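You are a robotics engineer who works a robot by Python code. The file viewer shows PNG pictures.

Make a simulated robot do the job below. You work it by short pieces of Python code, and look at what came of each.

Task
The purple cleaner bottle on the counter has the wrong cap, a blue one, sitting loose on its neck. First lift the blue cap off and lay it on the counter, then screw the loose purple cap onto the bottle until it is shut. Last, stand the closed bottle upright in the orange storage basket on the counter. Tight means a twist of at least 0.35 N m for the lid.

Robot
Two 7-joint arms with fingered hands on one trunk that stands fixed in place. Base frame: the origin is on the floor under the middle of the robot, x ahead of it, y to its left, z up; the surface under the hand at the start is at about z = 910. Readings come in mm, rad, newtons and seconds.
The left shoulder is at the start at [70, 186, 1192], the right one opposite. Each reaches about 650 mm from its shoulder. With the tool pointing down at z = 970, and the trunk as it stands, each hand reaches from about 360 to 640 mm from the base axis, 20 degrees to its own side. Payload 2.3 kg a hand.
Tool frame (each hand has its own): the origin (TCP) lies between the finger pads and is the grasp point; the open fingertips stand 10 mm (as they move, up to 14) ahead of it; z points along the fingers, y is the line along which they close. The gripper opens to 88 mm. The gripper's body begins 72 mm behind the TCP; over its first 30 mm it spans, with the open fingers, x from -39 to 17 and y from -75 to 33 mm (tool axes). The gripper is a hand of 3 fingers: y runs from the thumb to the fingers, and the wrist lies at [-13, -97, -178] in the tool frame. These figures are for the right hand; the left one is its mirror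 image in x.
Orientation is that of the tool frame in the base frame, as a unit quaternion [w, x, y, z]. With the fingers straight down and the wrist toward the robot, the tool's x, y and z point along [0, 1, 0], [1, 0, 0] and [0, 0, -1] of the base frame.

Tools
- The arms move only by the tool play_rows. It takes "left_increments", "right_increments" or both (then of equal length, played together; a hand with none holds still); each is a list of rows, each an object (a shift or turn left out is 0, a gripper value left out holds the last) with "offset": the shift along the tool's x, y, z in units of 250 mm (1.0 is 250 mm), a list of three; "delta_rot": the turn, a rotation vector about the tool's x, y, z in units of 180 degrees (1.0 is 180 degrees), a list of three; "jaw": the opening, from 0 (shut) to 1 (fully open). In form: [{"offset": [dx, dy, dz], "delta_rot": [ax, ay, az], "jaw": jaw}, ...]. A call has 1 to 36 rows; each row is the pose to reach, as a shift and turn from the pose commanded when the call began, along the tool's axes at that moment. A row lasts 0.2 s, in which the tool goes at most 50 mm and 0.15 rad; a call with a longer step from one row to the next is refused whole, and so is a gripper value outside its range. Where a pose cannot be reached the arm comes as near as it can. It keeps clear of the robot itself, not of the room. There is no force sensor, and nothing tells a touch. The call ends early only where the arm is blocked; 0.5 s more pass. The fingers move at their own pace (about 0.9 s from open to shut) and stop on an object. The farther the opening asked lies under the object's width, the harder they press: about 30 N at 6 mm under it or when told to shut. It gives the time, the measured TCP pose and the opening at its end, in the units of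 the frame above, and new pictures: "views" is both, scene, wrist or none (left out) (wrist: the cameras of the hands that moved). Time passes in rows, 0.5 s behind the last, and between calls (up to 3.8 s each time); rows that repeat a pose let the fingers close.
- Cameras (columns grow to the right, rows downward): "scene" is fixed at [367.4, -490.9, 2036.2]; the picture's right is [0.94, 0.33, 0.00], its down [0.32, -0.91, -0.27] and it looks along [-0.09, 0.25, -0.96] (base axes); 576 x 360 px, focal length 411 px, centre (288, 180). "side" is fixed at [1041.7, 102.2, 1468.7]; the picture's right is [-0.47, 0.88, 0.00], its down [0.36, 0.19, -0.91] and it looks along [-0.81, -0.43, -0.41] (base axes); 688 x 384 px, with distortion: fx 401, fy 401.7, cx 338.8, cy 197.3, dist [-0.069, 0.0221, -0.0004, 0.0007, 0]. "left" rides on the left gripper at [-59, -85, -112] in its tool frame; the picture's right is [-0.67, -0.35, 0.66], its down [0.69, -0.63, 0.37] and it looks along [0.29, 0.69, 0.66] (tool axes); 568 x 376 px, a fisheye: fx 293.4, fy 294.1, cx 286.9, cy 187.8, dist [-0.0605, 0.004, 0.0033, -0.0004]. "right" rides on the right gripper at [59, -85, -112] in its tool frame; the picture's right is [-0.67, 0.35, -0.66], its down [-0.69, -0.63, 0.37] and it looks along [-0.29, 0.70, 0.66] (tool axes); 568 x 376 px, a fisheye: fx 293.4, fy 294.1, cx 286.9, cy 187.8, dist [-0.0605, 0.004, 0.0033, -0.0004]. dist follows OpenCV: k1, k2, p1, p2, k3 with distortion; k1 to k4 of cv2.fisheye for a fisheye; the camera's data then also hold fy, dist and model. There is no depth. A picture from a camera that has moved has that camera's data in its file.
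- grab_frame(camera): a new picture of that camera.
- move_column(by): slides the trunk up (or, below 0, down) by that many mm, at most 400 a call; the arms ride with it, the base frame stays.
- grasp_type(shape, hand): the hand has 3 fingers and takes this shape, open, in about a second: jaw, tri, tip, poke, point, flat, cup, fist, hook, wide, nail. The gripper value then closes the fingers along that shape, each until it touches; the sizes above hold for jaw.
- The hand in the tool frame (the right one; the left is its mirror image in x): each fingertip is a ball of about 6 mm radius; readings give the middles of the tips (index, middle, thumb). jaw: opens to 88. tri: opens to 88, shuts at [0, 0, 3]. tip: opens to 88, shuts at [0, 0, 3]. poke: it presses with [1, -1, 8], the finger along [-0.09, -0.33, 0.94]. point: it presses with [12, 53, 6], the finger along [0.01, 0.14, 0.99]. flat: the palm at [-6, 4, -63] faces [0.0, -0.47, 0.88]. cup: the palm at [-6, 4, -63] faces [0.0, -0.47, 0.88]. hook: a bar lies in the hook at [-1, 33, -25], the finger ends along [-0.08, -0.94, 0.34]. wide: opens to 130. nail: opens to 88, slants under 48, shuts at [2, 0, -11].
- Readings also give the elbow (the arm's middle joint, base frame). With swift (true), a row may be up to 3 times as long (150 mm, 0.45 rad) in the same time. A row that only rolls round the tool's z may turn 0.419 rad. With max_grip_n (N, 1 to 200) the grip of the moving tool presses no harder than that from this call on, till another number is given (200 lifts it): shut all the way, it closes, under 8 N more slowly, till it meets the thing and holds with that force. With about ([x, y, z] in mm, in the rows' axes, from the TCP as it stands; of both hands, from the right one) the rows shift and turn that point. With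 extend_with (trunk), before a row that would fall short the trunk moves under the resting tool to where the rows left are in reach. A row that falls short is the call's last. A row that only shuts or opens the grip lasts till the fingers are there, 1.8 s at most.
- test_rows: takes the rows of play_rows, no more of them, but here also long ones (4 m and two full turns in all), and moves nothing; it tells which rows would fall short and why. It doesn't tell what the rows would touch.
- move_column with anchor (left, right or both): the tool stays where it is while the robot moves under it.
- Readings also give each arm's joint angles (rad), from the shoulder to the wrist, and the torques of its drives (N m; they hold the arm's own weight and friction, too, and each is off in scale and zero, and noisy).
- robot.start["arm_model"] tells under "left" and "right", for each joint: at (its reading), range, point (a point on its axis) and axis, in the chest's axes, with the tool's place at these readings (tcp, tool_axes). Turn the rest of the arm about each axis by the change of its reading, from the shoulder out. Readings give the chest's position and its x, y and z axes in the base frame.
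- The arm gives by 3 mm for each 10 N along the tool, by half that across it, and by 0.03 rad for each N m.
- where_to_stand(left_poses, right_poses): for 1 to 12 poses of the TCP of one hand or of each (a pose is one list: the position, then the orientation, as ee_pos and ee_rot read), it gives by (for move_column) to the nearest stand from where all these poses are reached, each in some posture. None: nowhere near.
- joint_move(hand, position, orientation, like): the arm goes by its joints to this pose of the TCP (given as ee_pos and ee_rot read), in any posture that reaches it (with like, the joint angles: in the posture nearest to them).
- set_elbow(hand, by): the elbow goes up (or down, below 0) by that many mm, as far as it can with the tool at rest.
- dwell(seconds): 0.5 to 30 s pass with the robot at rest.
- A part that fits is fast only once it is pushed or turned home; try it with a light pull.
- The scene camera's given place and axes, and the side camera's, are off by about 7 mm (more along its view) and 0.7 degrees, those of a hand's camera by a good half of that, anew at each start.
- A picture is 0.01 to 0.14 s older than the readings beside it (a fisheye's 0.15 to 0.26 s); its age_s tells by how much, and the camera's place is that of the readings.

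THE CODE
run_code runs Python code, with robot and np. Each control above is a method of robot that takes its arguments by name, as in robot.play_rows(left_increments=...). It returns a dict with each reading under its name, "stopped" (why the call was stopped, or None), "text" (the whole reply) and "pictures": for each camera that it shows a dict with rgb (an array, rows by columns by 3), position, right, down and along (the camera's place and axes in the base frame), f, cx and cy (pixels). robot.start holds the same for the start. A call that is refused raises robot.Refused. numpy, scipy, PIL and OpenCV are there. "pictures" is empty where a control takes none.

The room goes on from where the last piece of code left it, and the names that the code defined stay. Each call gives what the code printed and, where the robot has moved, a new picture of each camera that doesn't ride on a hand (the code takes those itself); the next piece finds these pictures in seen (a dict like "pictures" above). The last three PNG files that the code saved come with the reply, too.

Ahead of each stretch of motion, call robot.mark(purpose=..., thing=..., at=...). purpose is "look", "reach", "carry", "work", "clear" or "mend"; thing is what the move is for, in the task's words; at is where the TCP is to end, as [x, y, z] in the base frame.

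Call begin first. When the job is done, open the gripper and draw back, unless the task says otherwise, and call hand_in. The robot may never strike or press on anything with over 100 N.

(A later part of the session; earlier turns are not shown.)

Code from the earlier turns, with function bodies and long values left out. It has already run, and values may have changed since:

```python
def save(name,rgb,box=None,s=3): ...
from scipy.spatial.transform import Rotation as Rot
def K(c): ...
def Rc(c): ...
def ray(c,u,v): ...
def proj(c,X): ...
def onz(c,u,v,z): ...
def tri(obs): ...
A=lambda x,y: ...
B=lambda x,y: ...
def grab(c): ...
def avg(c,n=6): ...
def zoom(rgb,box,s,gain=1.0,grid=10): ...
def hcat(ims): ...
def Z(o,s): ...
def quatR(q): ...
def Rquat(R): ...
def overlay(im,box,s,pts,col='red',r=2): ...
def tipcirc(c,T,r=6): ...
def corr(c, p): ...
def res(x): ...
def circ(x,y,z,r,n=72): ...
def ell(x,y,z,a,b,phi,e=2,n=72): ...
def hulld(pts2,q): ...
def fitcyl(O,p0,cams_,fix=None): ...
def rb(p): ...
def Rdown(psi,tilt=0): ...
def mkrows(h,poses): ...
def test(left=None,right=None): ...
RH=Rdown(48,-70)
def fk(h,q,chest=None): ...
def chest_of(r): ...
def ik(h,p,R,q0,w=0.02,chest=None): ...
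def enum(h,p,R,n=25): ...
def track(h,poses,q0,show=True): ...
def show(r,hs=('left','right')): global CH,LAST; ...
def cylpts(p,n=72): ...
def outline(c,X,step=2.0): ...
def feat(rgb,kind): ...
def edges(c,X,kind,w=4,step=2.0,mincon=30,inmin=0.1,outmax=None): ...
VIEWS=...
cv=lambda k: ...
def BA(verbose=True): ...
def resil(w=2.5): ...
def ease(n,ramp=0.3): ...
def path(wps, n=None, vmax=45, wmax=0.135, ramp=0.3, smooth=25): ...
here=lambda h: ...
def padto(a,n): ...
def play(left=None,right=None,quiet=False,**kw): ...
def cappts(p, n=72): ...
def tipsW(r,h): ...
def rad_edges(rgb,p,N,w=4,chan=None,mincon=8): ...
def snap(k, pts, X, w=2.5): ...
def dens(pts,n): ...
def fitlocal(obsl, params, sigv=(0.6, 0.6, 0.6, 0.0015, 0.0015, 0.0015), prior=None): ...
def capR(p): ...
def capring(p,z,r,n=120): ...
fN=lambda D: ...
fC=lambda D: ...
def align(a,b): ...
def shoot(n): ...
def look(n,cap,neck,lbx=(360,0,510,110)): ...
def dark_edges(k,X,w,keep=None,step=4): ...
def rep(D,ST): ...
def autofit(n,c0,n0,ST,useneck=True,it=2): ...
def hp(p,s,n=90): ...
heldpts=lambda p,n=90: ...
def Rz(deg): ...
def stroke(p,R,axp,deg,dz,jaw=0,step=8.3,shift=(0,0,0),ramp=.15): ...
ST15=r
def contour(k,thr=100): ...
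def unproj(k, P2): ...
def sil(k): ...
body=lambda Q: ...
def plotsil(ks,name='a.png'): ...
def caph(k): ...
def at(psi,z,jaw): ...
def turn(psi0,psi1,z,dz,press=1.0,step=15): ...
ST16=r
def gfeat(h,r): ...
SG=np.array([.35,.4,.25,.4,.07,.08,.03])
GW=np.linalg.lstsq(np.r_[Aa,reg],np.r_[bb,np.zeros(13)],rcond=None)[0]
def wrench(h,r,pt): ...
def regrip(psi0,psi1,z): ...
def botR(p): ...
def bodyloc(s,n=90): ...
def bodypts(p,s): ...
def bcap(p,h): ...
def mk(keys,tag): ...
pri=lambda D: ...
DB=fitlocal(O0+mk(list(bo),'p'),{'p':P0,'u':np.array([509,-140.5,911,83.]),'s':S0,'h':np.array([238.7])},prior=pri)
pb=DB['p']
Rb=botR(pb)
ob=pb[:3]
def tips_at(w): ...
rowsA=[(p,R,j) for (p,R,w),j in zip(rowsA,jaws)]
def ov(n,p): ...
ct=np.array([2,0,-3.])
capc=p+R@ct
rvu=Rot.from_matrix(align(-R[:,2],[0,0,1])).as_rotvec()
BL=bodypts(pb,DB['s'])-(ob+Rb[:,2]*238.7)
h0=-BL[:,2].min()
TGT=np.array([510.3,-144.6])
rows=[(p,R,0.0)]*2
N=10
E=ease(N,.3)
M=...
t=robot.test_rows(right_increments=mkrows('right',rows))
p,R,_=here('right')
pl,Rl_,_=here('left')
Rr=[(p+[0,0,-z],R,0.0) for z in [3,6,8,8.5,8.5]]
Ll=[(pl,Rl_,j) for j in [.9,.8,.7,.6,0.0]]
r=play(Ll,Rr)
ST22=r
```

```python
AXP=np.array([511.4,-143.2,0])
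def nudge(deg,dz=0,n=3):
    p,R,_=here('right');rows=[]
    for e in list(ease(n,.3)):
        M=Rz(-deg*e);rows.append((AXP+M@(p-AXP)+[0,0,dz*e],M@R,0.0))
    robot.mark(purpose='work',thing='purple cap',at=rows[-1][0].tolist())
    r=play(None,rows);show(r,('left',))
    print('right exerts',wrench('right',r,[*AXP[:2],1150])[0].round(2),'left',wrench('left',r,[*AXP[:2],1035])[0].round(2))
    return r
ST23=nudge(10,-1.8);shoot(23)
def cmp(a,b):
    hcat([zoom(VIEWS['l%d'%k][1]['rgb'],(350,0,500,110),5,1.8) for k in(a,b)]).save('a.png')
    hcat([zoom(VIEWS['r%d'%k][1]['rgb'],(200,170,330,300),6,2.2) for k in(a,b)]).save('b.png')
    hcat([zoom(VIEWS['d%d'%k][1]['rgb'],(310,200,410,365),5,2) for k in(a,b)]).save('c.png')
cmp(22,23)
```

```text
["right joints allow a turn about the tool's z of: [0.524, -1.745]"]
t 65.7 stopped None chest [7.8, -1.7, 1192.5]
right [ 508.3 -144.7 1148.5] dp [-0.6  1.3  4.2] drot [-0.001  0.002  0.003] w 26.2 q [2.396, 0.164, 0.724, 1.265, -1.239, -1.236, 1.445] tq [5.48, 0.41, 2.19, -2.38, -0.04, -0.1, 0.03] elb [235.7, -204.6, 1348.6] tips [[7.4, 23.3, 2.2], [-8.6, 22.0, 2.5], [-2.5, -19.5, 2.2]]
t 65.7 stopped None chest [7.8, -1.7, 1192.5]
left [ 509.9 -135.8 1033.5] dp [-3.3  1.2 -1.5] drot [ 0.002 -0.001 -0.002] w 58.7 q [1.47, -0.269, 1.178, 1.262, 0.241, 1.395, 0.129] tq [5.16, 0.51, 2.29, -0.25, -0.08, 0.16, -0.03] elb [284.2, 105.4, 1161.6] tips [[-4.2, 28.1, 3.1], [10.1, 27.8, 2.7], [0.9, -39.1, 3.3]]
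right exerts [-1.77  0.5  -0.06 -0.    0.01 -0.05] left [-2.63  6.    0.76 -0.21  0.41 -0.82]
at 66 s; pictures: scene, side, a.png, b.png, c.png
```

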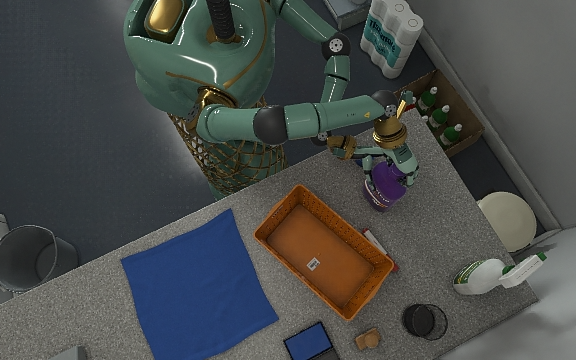

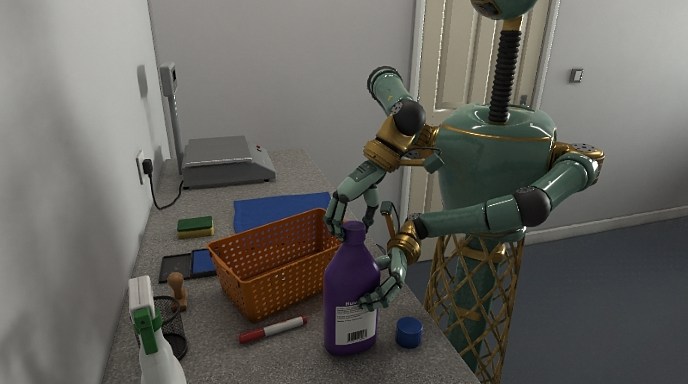

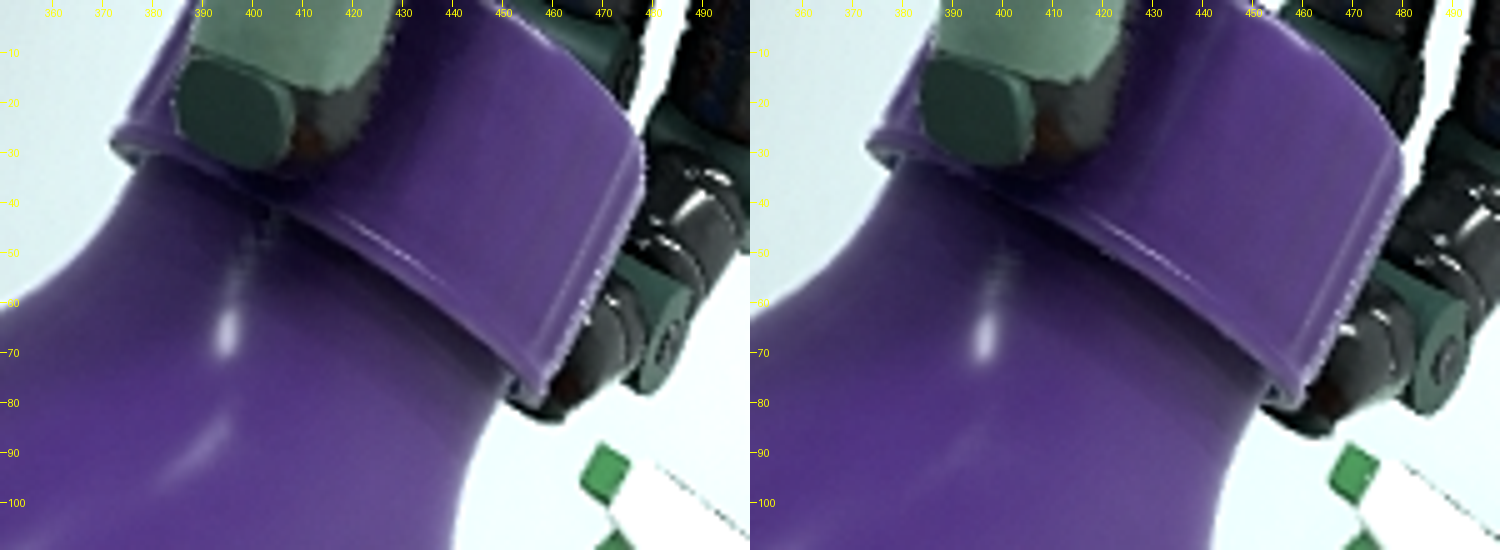

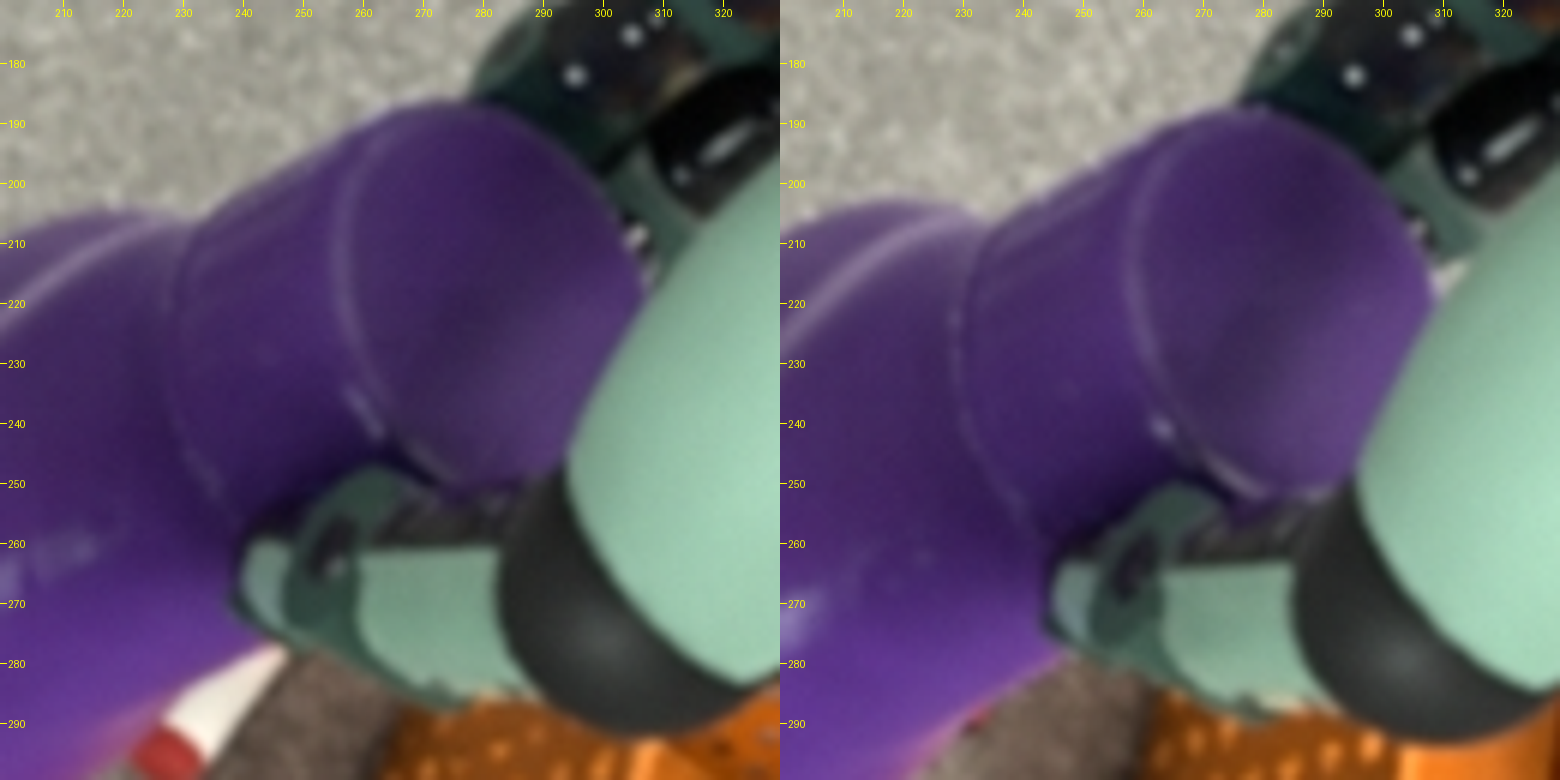

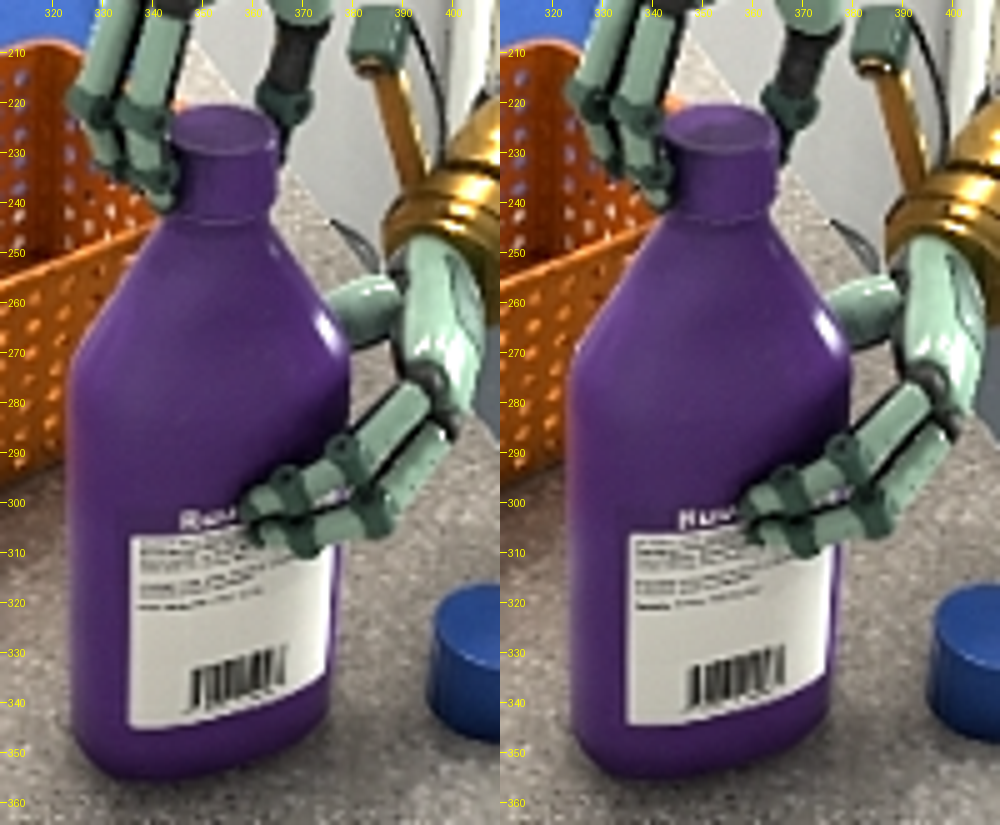

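```python
def wrench2(r,pt):
    h='right';p,R,pts,ax=fk(h,r[h+'_joint angles'],chest_of(r));pt=np.array(pt)+(p-np.array(r[h+'_ee_pos']))
    t=np.array(r[h+'_joint torques'])-np.c_[gfeat(h,r),np.eye(7)]@GW
    J=np.array([np.r_[R.T@np.cross(ax[i],(pt-pts[i])/1000),R.T@ax[i]] for i in range(7)])
    pr=np.diag(1/np.array([20,20,20,.15,.04,2]));A_=np.r_[J/SG[:,None],pr];w=np.linalg.lstsq(A_,np.r_[t/SG,np.zeros(6)],rcond=None)[0]
    print('tool axes: F',w[:3].round(1),'M',w[3:].round(2),'+-',np.sqrt(np.diag(np.linalg.inv(A_.T@A_)))[5].round(3),'res j7',t[6].round(3));return w
for r_ in [ST15,ST16]:wrench2(r_,[510,-149,1151])
for r_ in [ST22,ST23]:wrench2(r_,[*AXP[:2],1146])
ST24=nudge(12,-.5);shoot(24);wrench2(ST24,[*AXP[:2],1146]);cmp(23,24)
```

```text
tool axes: F [-3.  -1.7  4. ] M [-0.07  0.    0.03] +- 0.042 res j7 -0.109
tool axes: F [-4.1 -1.7  2.5] M [-0.03 -0.    0.06] +- 0.043 res j7 -0.125
tool axes: F [ 0.  -1.9 -4.3] M [-0.04 -0.01 -0.07] +- 0.044 res j7 -0.045
tool axes: F [-0.7 -1.7  0.1] M [ 0.   -0.    0.05] +- 0.044 res j7 -0.004
["right joints allow a turn about the tool's z of: [0.349, -2.094]"]
t 66.6 stopped None chest [7.9, -1.6, 1192.5]
right [ 508.3 -144.6 1148.2] dp [-0.   0.8  4.4] drot [-0.002 -0.005  0.011] w 26.5 q [2.363, 0.068, 0.686, 1.141, -1.178, -1.346, 1.569] tq [5.78, 1.22, 1.77, -2.03, 0.04, -0.25, 0.13] elb [246.4, -187.0, 1341.6] tips [[7.4, 23.3, 2.2], [-8.6, 22.0, 2.5], [-5.5, -19.9, 2.0]]
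t 66.6 stopped None chest [7.9, -1.6, 1192.5]
left [ 509.8 -136.  1033.6] dp [-3.4  1.  -1.4] drot [ 0.001  0.002 -0.009] w 58.5 q [1.471, -0.265, 1.178, 1.265, 0.241, 1.393, 0.129] tq [5.15, 0.62, 2.15, -0.34, -0.12, 0.25, 0.03] elb [284.9, 105.5, 1162.5] tips [[-5.2, 28.2, 2.3], [10.1, 27.8, 2.7], [0.9, -39.1, 3.3]]
right exerts [-2.27  0.22 -0.11  0.1  -0.01 -0.14] left [-2.77  6.37  0.34 -0.3   0.24 -0.81]
tool axes: F [-1.2 -1.6  0. ] M [0.07 0.01 0.18] +- 0.044 res j7 0.095
at 67 s; pictures: scene, side, a.png, b.png, c.png
```

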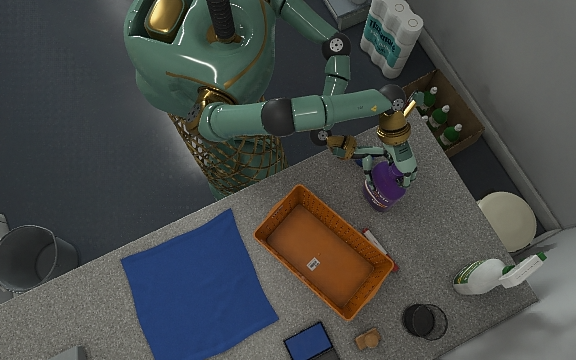

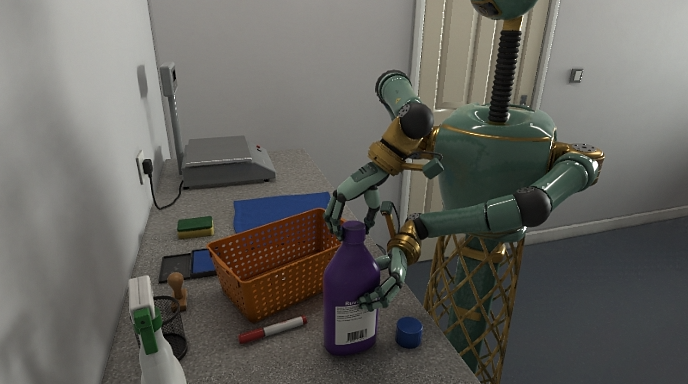

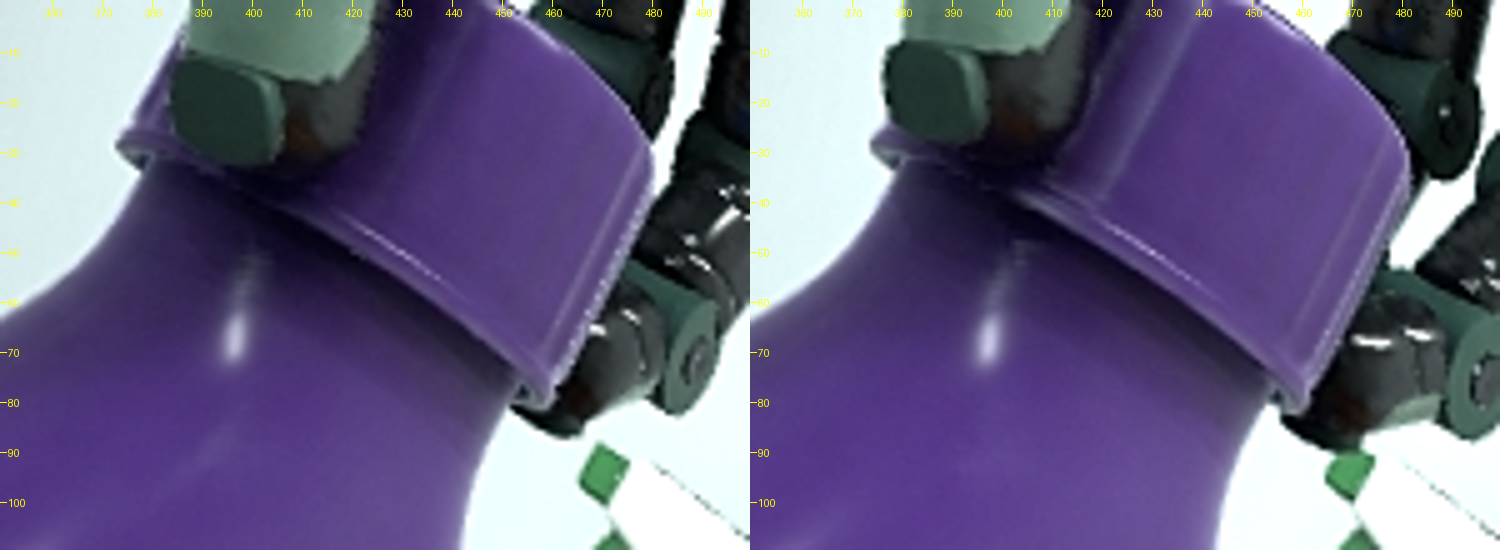

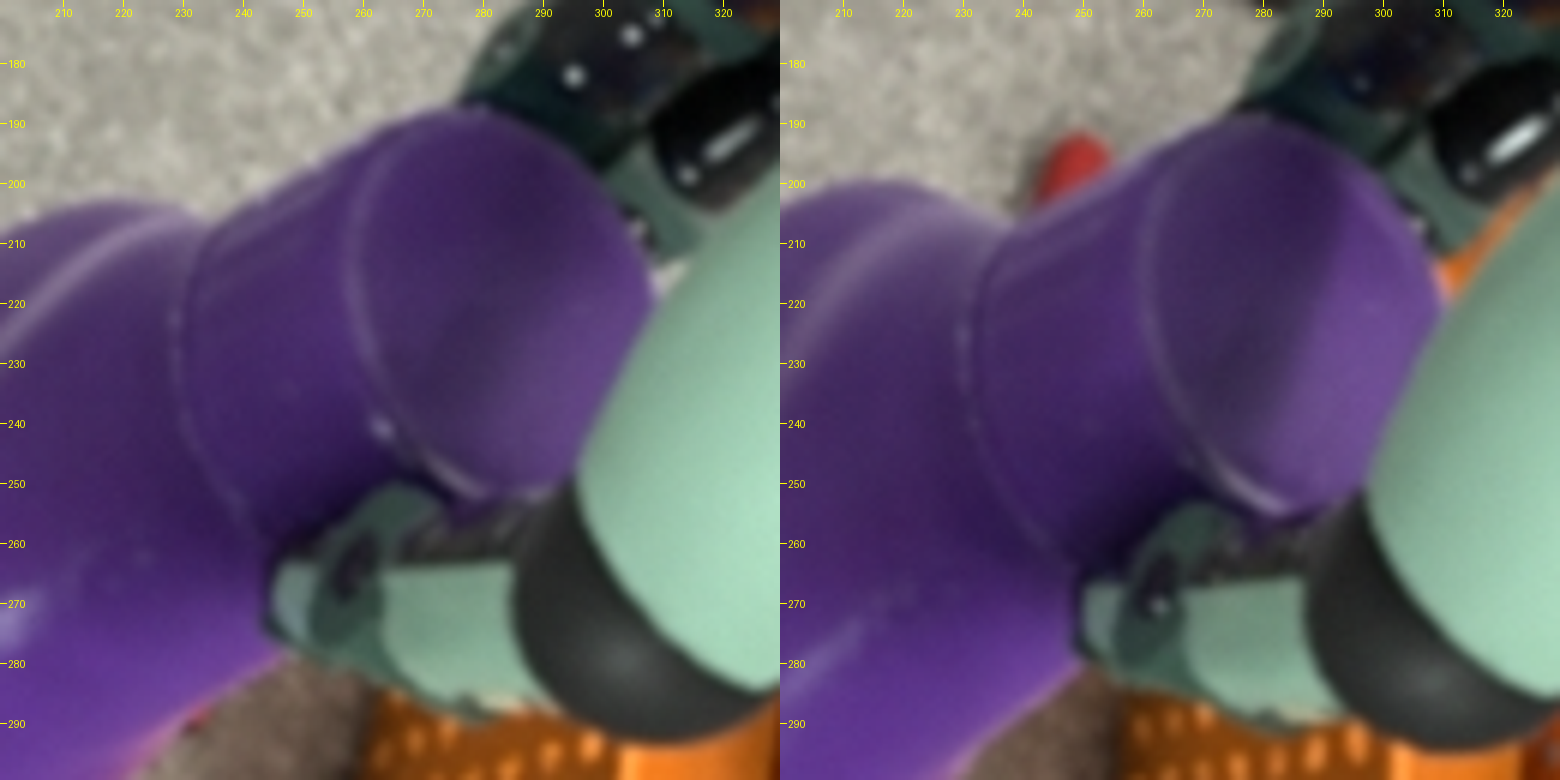

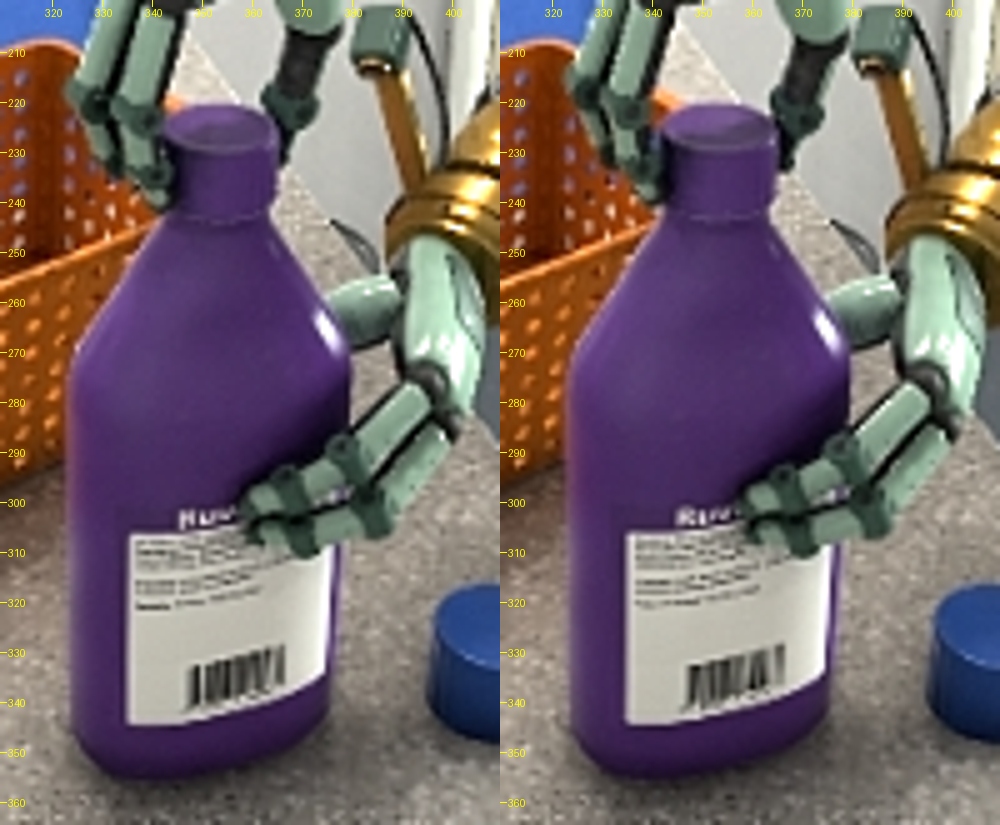

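```python
ST25=nudge(9,0);shoot(25);wrench2(ST25,[*AXP[:2],1146]);cmp(24,25)
```

```text
["right joints allow a turn about the tool's z of: [0.175, -2.269]"]
t 67.8 stopped None chest [8.1, -1.9, 1192.2]
right [ 507.9 -144.9 1148.2] dp [-0.1 -0.   4.4] drot [-0.002  0.006  0.016] w 26.6 q [2.307, -0.01, 0.66, 0.984, -1.124, -1.459, 1.623] tq [5.56, 0.03, 1.78, -2.87, 0.13, -0.09, 0.27] elb [250.7, -169.9, 1333.9] tips [[5.1, 22.2, 3.0], [-8.6, 22.0, 2.5], [-4.3, -21.4, 2.2]]
t 67.8 stopped None chest [8.1, -1.9, 1192.2]
left [ 509.6 -136.2 1033.1] dp [-3.6  0.8 -1.9] drot [-0.003  0.007 -0.012] w 57.8 q [1.473, -0.258, 1.18, 1.274, 0.241, 1.386, 0.131] tq [6.05, 0.6, 2.68, -0.75, -0.64, 0.43, -0.01] elb [283.8, 106.1, 1162.1] tips [[-6.8, 27.7, 2.4], [8.4, 27.9, 3.8], [0.9, -39.1, 3.3]]
right exerts [-0.95  2.27 -0.53 -0.04  0.02 -0.36] left [-1.8   5.13  2.43 -0.13  0.15 -0.63]
tool axes: F [ 0.2 -2.4  0.5] M [-0.03 -0.    0.34] +- 0.044 res j7 0.236
at 68 s; pictures: scene, side, a.png, b.png, c.png
```

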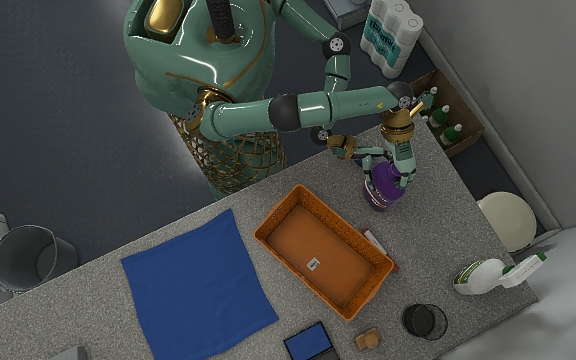

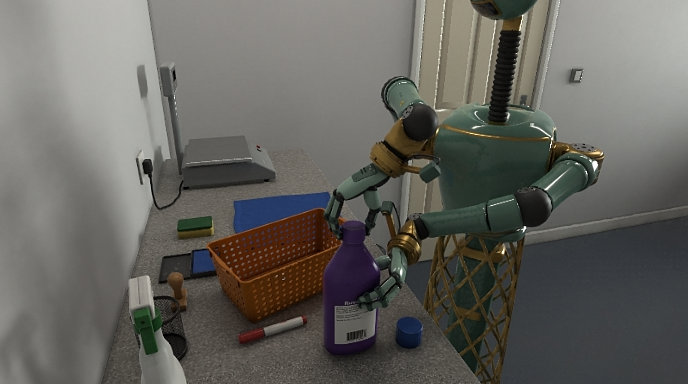

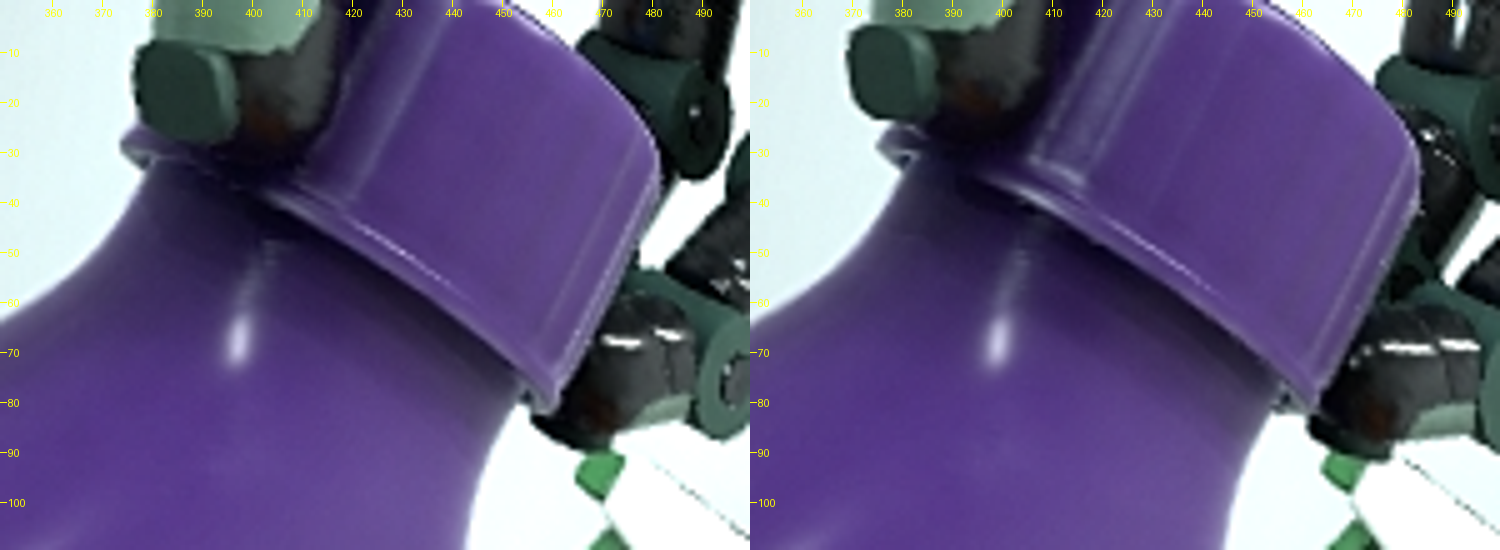

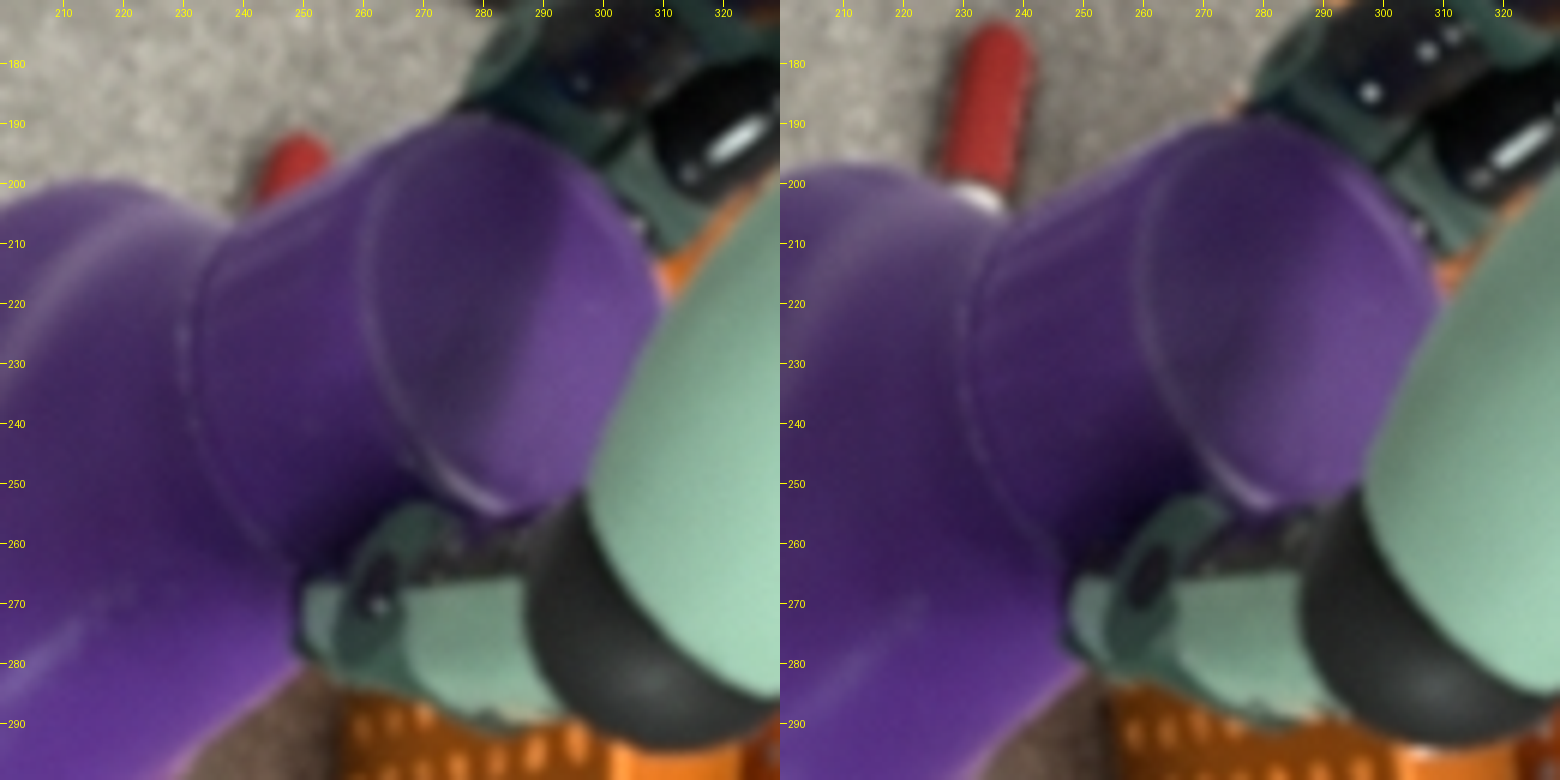

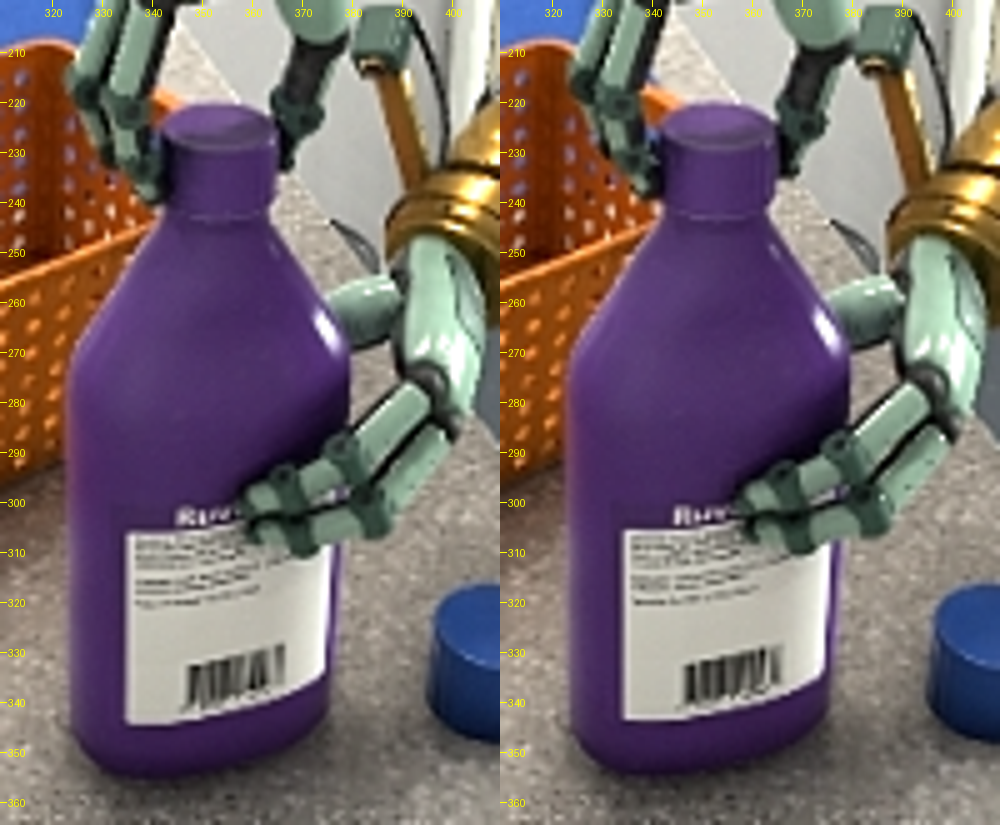

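```python
p,R,_=here('right');M=Rz(-8)
t=robot.test_rows(right_increments=mkrows('right',[(AXP+M@(p-AXP),M@R,None)]));print(t['text']);assert t['text'].startswith('every')
ST26=nudge(8,0);shoot(26);wrench2(ST26,[*AXP[:2],1146]);cmp(25,26)
```

```text
every row is in reach
right fingertips at the last pose, as now bent (base frame): [[523.0, -163.0, 1141.0], [510.0, -168.0, 1141.0], [496.0, -127.0, 1142.0]]
["right joints allow a turn about the tool's z of: [0.175, -2.269]"]
t 68.9 stopped None chest [8.0, -1.7, 1192.3]
right [ 507.8 -146.2 1147.3] dp [-0.  -1.8  3.5] drot [ 0.    -0.002  0.018] w 26.7 q [2.255, -0.073, 0.634, 0.85, -1.086, -1.553, 1.681] tq [5.61, -0.03, 1.64, -3.07, 0.19, -0.16, 0.32] elb [257.5, -156.4, 1318.2] tips [[5.1, 22.2, 3.0], [-8.6, 22.0, 2.5], [-2.7, -19.8, 2.2]]
t 68.9 stopped None chest [8.0, -1.7, 1192.3]
left [ 509.6 -135.9 1033.2] dp [-3.6  1.1 -1.8] drot [-0.001  0.005 -0.016] w 57.4 q [1.473, -0.255, 1.178, 1.276, 0.239, 1.381, 0.131] tq [6.18, -0.16, 2.84, -0.6, -0.72, 0.3, 0.02] elb [284.1, 105.9, 1161.9] tips [[-6.8, 27.7, 2.4], [8.5, 28.4, 4.2], [0.9, -39.1, 3.3]]
right exerts [-1.03  2.72 -0.5  -0.04  0.02 -0.44] left [-1.83  2.97  2.45 -0.1   0.12 -0.35]
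tool axes: F [ 0.  -2.9  0.5] M [-0.03 -0.    0.42] +- 0.044 res j7 0.285
at 69 s; pictures: scene, side, a.png, b.png, c.png
```

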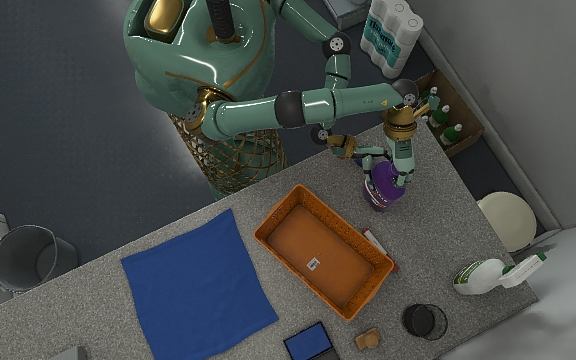

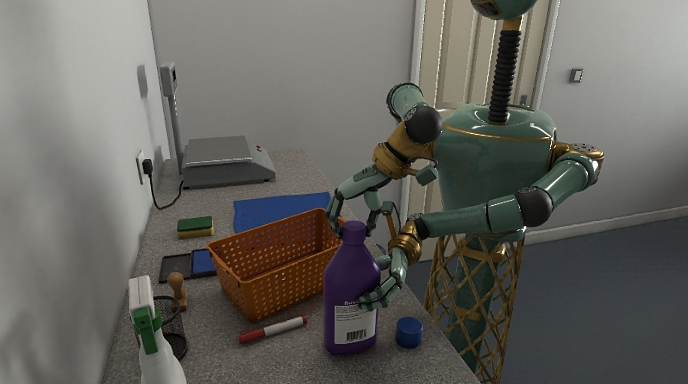

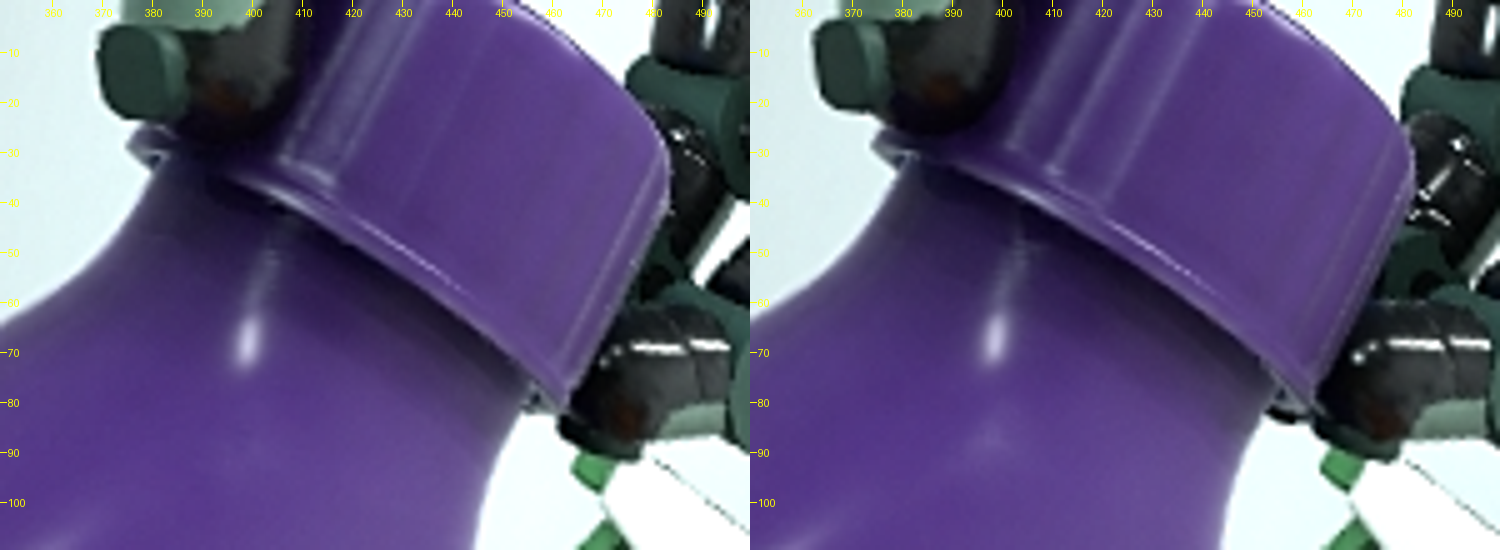

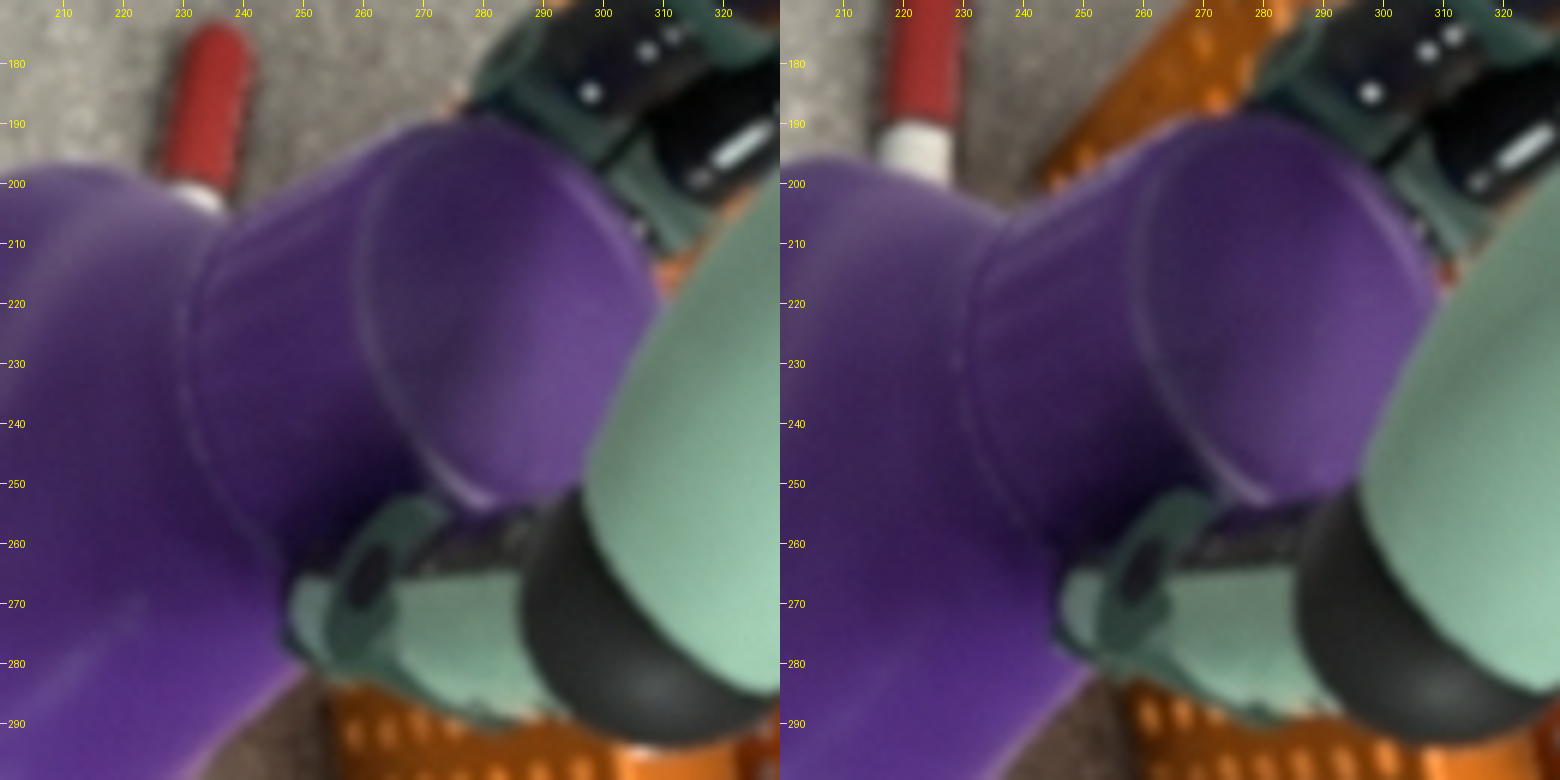

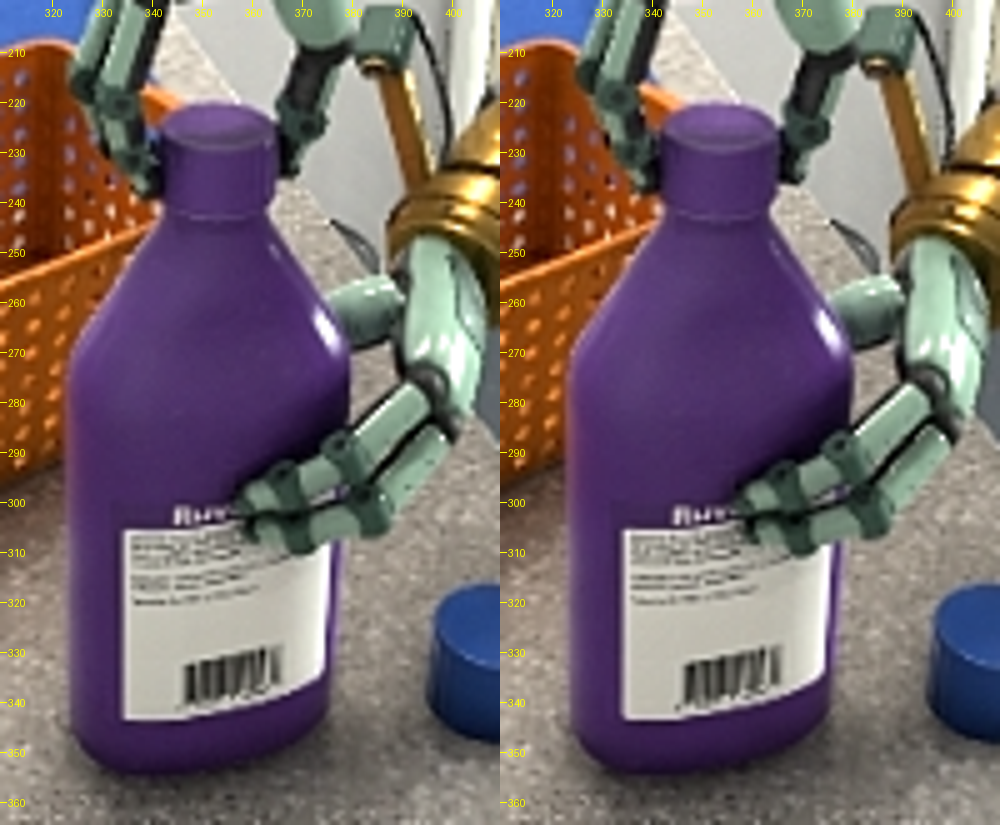

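```python
p,R,_=here('right');M=Rz(-8)
t=robot.test_rows(right_increments=mkrows('right',[(AXP+M@(p-AXP),M@R,None)]));print(t['text']);assert t['text'].startswith('every')
ST27=nudge(8,0);shoot(27);wrench2(ST27,[*AXP[:2],1146]);cmp(26,27)
```

```text
every row is in reach
right fingertips at the last pose, as now bent (base frame): [[520.0, -164.0, 1141.0], [506.0, -167.0, 1141.0], [499.0, -126.0, 1142.0]]
["right joints allow a turn about the tool's z of: [0.0, -2.443]"]
t 69.9 stopped None chest [6.7, -0.4, 1194.0]
right [ 510.5 -141.1 1147. ] dp [2.8 2.8 3.2] drot [-0.002  0.002  0.017] w 26.4 q [2.138, -0.164, 0.597, 0.569, -1.061, -1.696, 1.669] tq [6.5, 0.58, 0.79, -2.82, -0.08, 0.06, 0.48] elb [267.7, -136.4, 1298.1] tips [[4.3, 23.5, 2.8], [-9.9, 21.2, 2.5], [-2.7, -19.8, 2.2]]
t 69.9 stopped None chest [6.7, -0.4, 1194.0]
left [ 510.2 -134.9 1033.7] dp [-3.   2.1 -1.3] drot [-0.     0.004 -0.018] w 57.4 q [1.473, -0.255, 1.178, 1.274, 0.237, 1.377, 0.129] tq [5.95, -0.95, 2.95, -0.08, -0.71, 0.15, 0.07] elb [284.1, 105.9, 1161.9] tips [[-6.8, 27.7, 2.4], [8.5, 28.4, 4.2], [0.9, -39.1, 3.3]]
right exerts [ 0.89  2.07  0.1   0.03 -0.   -0.52] left [-3.59  2.33  2.43 -0.15  0.08 -0.24]
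tool axes: F [ 1.5 -1.7 -0.1] M [0.03 0.   0.53] +- 0.044 res j7 0.445
at 70 s; pictures: scene, side, a.png, b.png, c.png
```

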